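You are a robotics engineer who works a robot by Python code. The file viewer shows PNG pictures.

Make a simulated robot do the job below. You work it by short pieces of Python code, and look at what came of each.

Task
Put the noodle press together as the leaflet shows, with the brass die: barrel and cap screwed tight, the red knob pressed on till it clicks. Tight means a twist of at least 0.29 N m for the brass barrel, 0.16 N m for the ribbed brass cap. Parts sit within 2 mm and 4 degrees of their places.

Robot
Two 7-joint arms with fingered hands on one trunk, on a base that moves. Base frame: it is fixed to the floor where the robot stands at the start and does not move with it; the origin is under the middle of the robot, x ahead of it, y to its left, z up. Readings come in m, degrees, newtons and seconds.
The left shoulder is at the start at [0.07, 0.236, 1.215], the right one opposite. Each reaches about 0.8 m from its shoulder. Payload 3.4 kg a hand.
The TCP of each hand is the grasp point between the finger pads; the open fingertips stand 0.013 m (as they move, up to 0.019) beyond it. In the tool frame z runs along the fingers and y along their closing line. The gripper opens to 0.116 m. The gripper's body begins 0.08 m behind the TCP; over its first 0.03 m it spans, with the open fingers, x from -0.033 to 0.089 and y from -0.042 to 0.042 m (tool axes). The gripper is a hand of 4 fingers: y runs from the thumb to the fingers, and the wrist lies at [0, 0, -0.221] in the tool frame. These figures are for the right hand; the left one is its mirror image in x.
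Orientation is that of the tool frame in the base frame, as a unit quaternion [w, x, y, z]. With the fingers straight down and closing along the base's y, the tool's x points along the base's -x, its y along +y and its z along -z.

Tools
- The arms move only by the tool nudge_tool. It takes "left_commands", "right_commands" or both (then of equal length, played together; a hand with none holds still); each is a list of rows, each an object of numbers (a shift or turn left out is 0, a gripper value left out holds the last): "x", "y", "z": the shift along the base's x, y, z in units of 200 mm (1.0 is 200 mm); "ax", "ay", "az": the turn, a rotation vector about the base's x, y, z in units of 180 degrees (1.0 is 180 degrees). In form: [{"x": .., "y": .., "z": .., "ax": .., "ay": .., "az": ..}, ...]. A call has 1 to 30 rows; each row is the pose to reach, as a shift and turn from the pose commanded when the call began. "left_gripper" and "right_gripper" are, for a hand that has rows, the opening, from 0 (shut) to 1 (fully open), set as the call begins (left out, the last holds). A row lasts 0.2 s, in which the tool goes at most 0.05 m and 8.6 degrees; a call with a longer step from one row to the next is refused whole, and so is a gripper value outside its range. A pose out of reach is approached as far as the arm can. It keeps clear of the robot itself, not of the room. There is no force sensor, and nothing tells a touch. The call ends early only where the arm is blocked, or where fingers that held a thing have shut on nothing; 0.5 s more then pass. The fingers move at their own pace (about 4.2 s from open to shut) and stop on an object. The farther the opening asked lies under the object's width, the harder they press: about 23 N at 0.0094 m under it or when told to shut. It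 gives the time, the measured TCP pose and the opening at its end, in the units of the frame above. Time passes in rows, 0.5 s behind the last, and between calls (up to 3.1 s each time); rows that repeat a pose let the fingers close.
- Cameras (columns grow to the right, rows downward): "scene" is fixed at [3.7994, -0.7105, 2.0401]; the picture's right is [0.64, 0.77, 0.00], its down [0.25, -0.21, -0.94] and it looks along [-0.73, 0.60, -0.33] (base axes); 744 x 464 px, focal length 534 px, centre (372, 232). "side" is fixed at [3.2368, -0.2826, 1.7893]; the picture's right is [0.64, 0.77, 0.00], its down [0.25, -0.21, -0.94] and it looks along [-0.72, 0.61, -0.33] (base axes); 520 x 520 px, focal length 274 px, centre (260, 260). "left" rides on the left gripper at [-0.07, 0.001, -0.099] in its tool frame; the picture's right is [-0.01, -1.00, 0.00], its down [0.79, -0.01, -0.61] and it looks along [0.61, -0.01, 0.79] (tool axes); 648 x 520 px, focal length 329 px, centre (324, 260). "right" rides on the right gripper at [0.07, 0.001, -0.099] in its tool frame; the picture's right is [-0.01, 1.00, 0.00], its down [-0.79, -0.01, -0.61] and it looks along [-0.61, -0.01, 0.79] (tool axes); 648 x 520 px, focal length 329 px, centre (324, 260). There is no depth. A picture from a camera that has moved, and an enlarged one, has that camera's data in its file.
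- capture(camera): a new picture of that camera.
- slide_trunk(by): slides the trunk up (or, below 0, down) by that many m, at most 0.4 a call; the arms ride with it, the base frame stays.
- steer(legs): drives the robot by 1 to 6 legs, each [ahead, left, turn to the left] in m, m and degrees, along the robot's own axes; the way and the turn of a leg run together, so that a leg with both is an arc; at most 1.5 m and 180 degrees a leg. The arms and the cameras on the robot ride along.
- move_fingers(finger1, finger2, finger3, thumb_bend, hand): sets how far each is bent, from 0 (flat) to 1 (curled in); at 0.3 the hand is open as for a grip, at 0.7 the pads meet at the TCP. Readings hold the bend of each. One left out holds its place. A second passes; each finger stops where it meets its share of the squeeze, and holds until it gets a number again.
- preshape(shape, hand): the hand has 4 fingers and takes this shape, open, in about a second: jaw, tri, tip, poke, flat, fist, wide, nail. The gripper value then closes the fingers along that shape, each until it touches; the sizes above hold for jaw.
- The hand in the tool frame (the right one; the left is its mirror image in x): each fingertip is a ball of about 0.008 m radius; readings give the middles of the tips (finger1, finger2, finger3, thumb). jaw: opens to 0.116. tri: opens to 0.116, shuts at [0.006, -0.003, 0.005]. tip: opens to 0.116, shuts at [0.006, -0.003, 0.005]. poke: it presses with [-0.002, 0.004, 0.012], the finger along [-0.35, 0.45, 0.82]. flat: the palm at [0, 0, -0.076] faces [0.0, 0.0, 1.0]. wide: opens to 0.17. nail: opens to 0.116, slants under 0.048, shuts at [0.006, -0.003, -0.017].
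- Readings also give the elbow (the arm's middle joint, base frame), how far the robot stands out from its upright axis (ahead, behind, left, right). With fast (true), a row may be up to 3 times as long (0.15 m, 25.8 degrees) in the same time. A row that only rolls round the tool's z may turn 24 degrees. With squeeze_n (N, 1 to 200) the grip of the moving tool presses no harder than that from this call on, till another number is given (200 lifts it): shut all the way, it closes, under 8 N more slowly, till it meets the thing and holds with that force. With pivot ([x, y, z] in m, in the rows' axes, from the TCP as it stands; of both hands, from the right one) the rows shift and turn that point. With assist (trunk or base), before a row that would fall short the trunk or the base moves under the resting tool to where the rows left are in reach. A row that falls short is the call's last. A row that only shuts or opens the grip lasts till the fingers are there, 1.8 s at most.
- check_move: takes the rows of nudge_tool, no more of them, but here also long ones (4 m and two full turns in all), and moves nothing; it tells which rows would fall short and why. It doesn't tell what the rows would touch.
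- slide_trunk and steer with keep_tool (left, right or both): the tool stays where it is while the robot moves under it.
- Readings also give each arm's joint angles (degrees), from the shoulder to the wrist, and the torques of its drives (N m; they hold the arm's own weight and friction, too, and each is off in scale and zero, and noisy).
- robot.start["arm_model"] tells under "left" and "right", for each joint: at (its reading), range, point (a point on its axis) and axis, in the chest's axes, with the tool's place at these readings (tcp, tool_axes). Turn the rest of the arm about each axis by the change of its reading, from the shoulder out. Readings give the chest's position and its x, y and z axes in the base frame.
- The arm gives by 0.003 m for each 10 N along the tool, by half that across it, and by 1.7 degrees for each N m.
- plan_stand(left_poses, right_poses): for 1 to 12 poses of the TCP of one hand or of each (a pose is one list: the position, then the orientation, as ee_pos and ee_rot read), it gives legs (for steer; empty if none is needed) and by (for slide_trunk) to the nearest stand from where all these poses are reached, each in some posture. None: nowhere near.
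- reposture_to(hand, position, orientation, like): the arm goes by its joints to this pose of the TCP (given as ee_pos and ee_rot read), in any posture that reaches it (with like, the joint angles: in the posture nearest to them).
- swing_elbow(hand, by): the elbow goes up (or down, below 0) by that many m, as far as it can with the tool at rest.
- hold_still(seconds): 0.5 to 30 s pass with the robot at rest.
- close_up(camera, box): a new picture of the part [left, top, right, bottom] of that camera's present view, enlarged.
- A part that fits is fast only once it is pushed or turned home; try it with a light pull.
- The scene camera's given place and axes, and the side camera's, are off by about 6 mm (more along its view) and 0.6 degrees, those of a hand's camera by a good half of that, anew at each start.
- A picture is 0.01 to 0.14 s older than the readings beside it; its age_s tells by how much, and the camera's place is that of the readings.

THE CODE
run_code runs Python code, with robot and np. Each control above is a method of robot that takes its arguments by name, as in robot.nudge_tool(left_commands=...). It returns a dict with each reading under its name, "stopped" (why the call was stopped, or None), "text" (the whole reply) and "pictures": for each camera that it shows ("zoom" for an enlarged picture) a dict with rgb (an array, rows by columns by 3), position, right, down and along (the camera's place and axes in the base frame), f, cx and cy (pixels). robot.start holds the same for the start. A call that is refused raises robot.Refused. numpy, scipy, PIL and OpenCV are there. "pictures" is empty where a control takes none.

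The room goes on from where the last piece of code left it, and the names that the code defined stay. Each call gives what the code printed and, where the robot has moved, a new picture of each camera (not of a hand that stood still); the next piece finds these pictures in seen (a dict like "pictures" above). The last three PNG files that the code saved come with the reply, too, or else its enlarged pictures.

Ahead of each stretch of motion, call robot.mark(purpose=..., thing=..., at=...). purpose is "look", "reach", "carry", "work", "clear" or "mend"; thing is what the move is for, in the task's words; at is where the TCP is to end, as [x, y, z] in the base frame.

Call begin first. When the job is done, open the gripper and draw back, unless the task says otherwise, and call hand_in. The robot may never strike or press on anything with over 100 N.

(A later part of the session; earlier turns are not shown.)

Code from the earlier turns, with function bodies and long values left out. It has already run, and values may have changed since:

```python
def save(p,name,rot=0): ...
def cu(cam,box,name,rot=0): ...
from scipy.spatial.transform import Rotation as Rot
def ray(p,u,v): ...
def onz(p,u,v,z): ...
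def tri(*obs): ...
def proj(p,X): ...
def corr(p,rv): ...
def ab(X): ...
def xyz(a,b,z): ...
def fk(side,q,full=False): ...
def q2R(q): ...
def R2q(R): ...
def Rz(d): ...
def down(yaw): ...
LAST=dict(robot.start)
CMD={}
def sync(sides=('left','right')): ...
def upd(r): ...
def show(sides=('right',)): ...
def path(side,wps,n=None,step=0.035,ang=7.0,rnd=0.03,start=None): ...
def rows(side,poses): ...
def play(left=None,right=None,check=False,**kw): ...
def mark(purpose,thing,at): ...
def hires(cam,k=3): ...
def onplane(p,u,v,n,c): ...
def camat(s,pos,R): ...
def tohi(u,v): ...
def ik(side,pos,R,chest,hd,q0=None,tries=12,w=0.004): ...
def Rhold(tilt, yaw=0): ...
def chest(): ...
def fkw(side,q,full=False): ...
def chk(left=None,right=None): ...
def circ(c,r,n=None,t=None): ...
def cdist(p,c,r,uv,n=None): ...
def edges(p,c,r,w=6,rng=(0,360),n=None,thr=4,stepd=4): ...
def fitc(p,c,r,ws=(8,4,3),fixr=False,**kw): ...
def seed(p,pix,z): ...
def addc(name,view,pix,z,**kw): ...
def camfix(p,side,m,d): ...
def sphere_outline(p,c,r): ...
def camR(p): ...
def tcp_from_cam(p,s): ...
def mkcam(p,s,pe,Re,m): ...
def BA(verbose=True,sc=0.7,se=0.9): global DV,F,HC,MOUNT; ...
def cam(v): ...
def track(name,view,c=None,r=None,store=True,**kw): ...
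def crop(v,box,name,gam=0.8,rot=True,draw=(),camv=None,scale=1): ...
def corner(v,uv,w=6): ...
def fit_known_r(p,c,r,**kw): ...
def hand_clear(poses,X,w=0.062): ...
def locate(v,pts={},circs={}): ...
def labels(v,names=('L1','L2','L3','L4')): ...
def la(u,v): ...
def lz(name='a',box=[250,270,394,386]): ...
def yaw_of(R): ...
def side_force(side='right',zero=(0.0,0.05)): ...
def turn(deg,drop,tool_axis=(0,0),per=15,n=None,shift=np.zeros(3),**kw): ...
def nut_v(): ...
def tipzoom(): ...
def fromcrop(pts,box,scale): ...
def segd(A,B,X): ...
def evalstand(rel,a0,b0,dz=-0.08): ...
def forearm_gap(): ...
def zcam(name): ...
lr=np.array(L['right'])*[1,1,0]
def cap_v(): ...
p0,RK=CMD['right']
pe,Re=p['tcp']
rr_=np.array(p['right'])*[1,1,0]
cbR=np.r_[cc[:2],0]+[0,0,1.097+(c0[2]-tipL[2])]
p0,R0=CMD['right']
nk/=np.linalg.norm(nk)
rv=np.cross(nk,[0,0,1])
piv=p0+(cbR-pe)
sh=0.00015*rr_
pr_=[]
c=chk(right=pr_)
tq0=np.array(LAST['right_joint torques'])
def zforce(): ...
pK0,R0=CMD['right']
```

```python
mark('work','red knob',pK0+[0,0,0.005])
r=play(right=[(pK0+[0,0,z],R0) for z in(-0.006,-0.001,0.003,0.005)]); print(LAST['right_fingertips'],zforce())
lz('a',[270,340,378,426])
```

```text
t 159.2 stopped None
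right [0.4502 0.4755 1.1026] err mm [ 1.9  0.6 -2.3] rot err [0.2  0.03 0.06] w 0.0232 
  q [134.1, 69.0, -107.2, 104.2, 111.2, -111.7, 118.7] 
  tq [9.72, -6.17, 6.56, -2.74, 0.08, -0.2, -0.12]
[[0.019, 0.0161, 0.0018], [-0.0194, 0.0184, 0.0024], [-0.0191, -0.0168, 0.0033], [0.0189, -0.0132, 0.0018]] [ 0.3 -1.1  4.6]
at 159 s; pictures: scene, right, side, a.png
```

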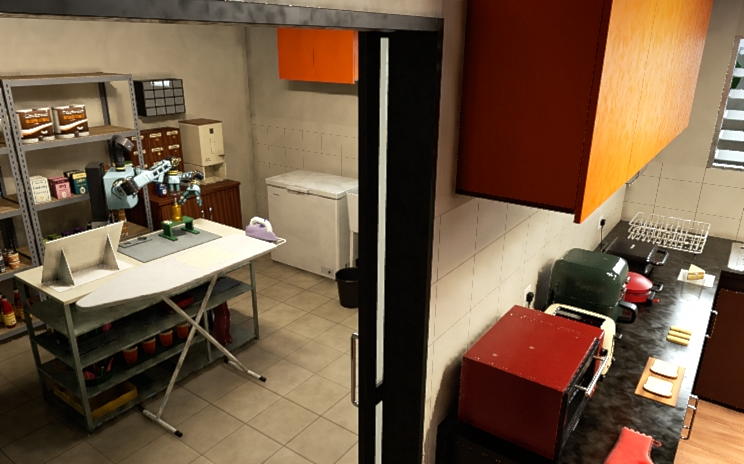

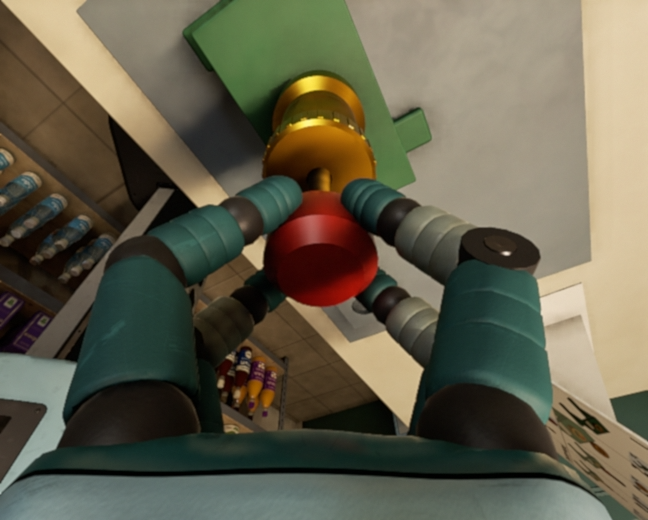

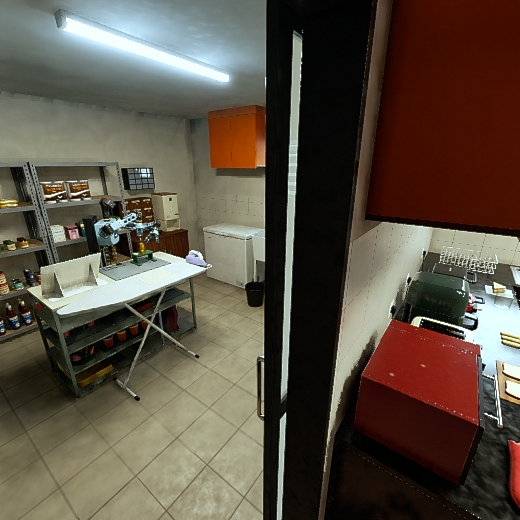

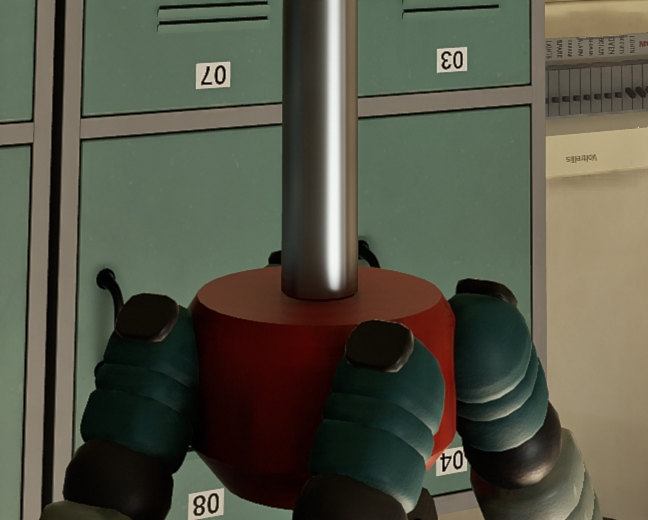

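```python
dn=[(pK0+[0,0,z],R0) for z in(0.002,-0.0003,-0.001)]
away=xyz(0.615,0.475,1.16)
pr_=path('right',[(pK0+[0,0,0.03]+RK.apply([0.012,0,0]),RK),(away,RK)],rnd=0.03,step=0.03,start=dn[-1])
c=chk(right=dn+pr_); print(c)
r=play(right=dn); print(zforce())
if c.startswith('every'):
    mark('clear','red knob',away)
    r=play(right=[CMD['right']],right_gripper=0.5)
    r=play(right=pr_,right_gripper=1.0)
    p=robot.close_up(camera='left',box=[180,190,470,440])['pictures']['zoom']; save(p,'a.png',180)
    lz('c',[270,340,378,426])
    cu('scene',[110,170,240,270],'s')
```

```text
every row is in reach
t 160.1 stopped None
right [0.4485 0.4755 1.0977] err mm [ 0.2  0.6 -1.2] rot err [0.2  0.03 0.06] w 0.0231 
  q [133.6, 69.1, -107.4, 104.6, 110.9, -111.1, 118.8] 
  tq [8.13, -6.04, 5.62, -2.3, -0.02, 0.09, -0.13]
[0.5 0.2 0.5]
t 161.4 stopped None
right [0.4486 0.4757 1.0977] err mm [ 0.3  0.8 -1.2] rot err [0.2  0.03 0.06] w 0.0579 
  q [133.6, 69.1, -107.4, 104.5, 110.9, -111.2, 118.7] 
  tq [7.92, -5.24, 5.05, -2.26, 0.03, -0.02, -0.08]
t 163.4 stopped None
right [0.4961 0.6002 1.1625] err mm [0.6 1.6 2.5] rot err [-0.14  0.18  0.06] w 0.1148 
  q [126.5, 38.9, -106.1, 56.0, 109.3, -111.8, 98.9] 
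  tq [12.29, -3.84, 4.07, -2.27, -0.05, 0.08, -0.11]
at 163 s; pictures: scene, right, side, a.png, c.png, s.png
```

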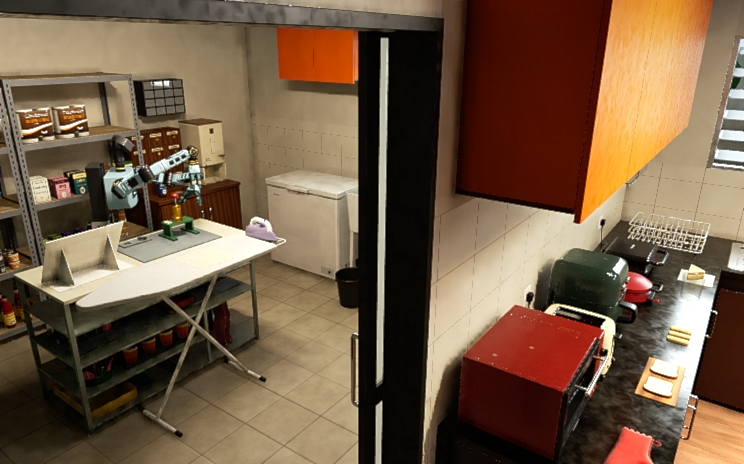

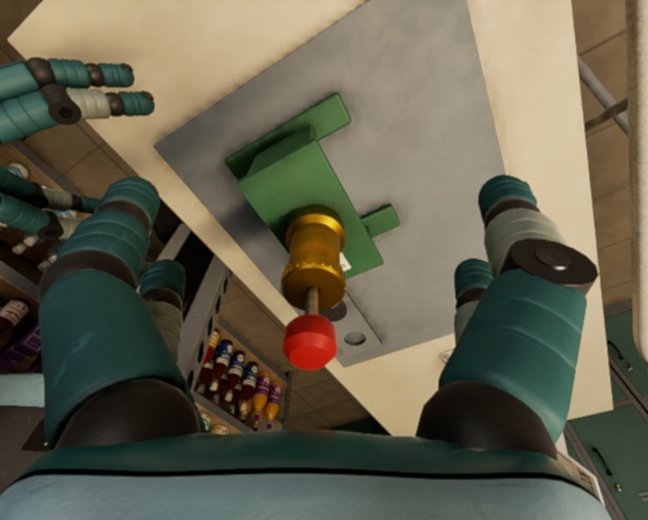

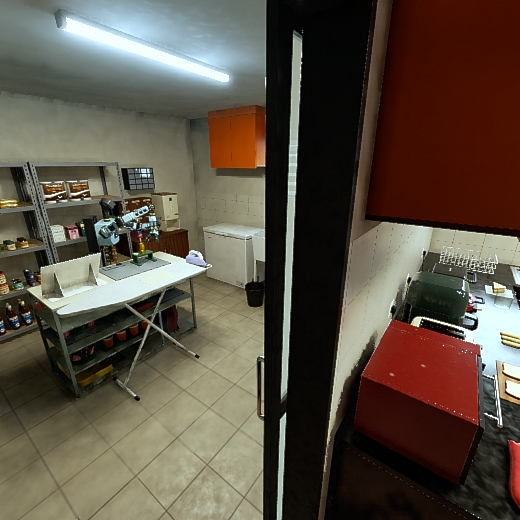

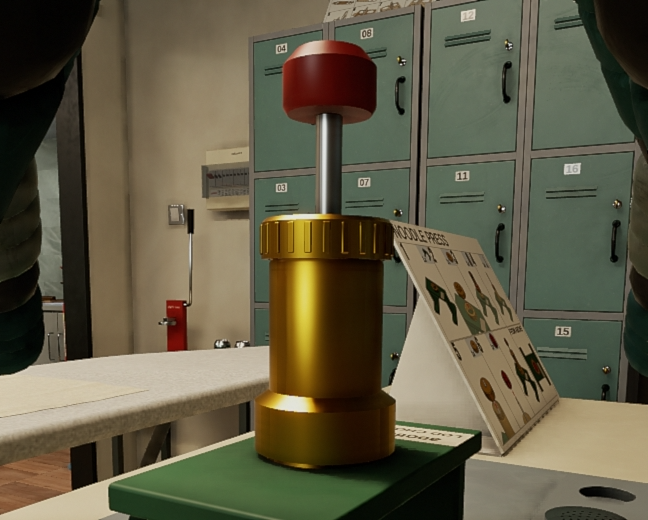

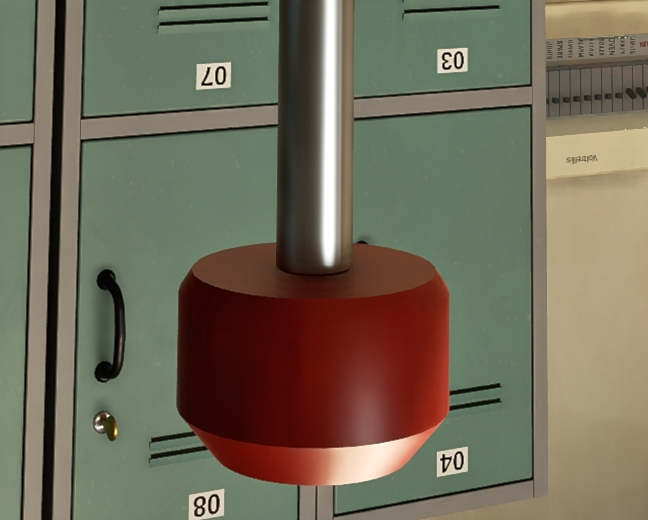

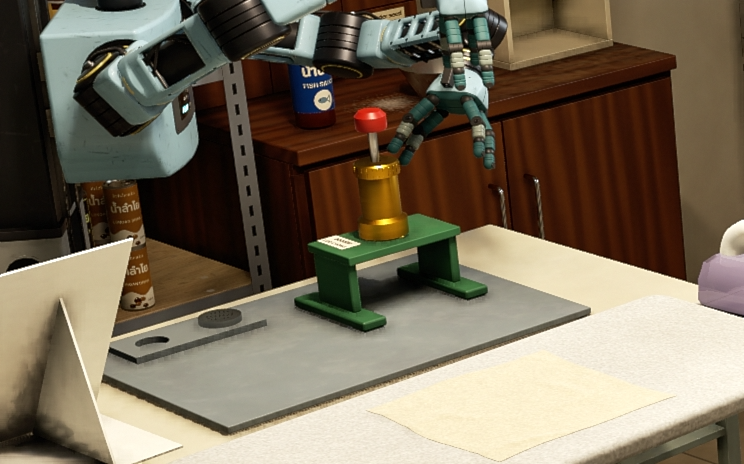

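Request:
hand_in()

```text
Handed in.
```

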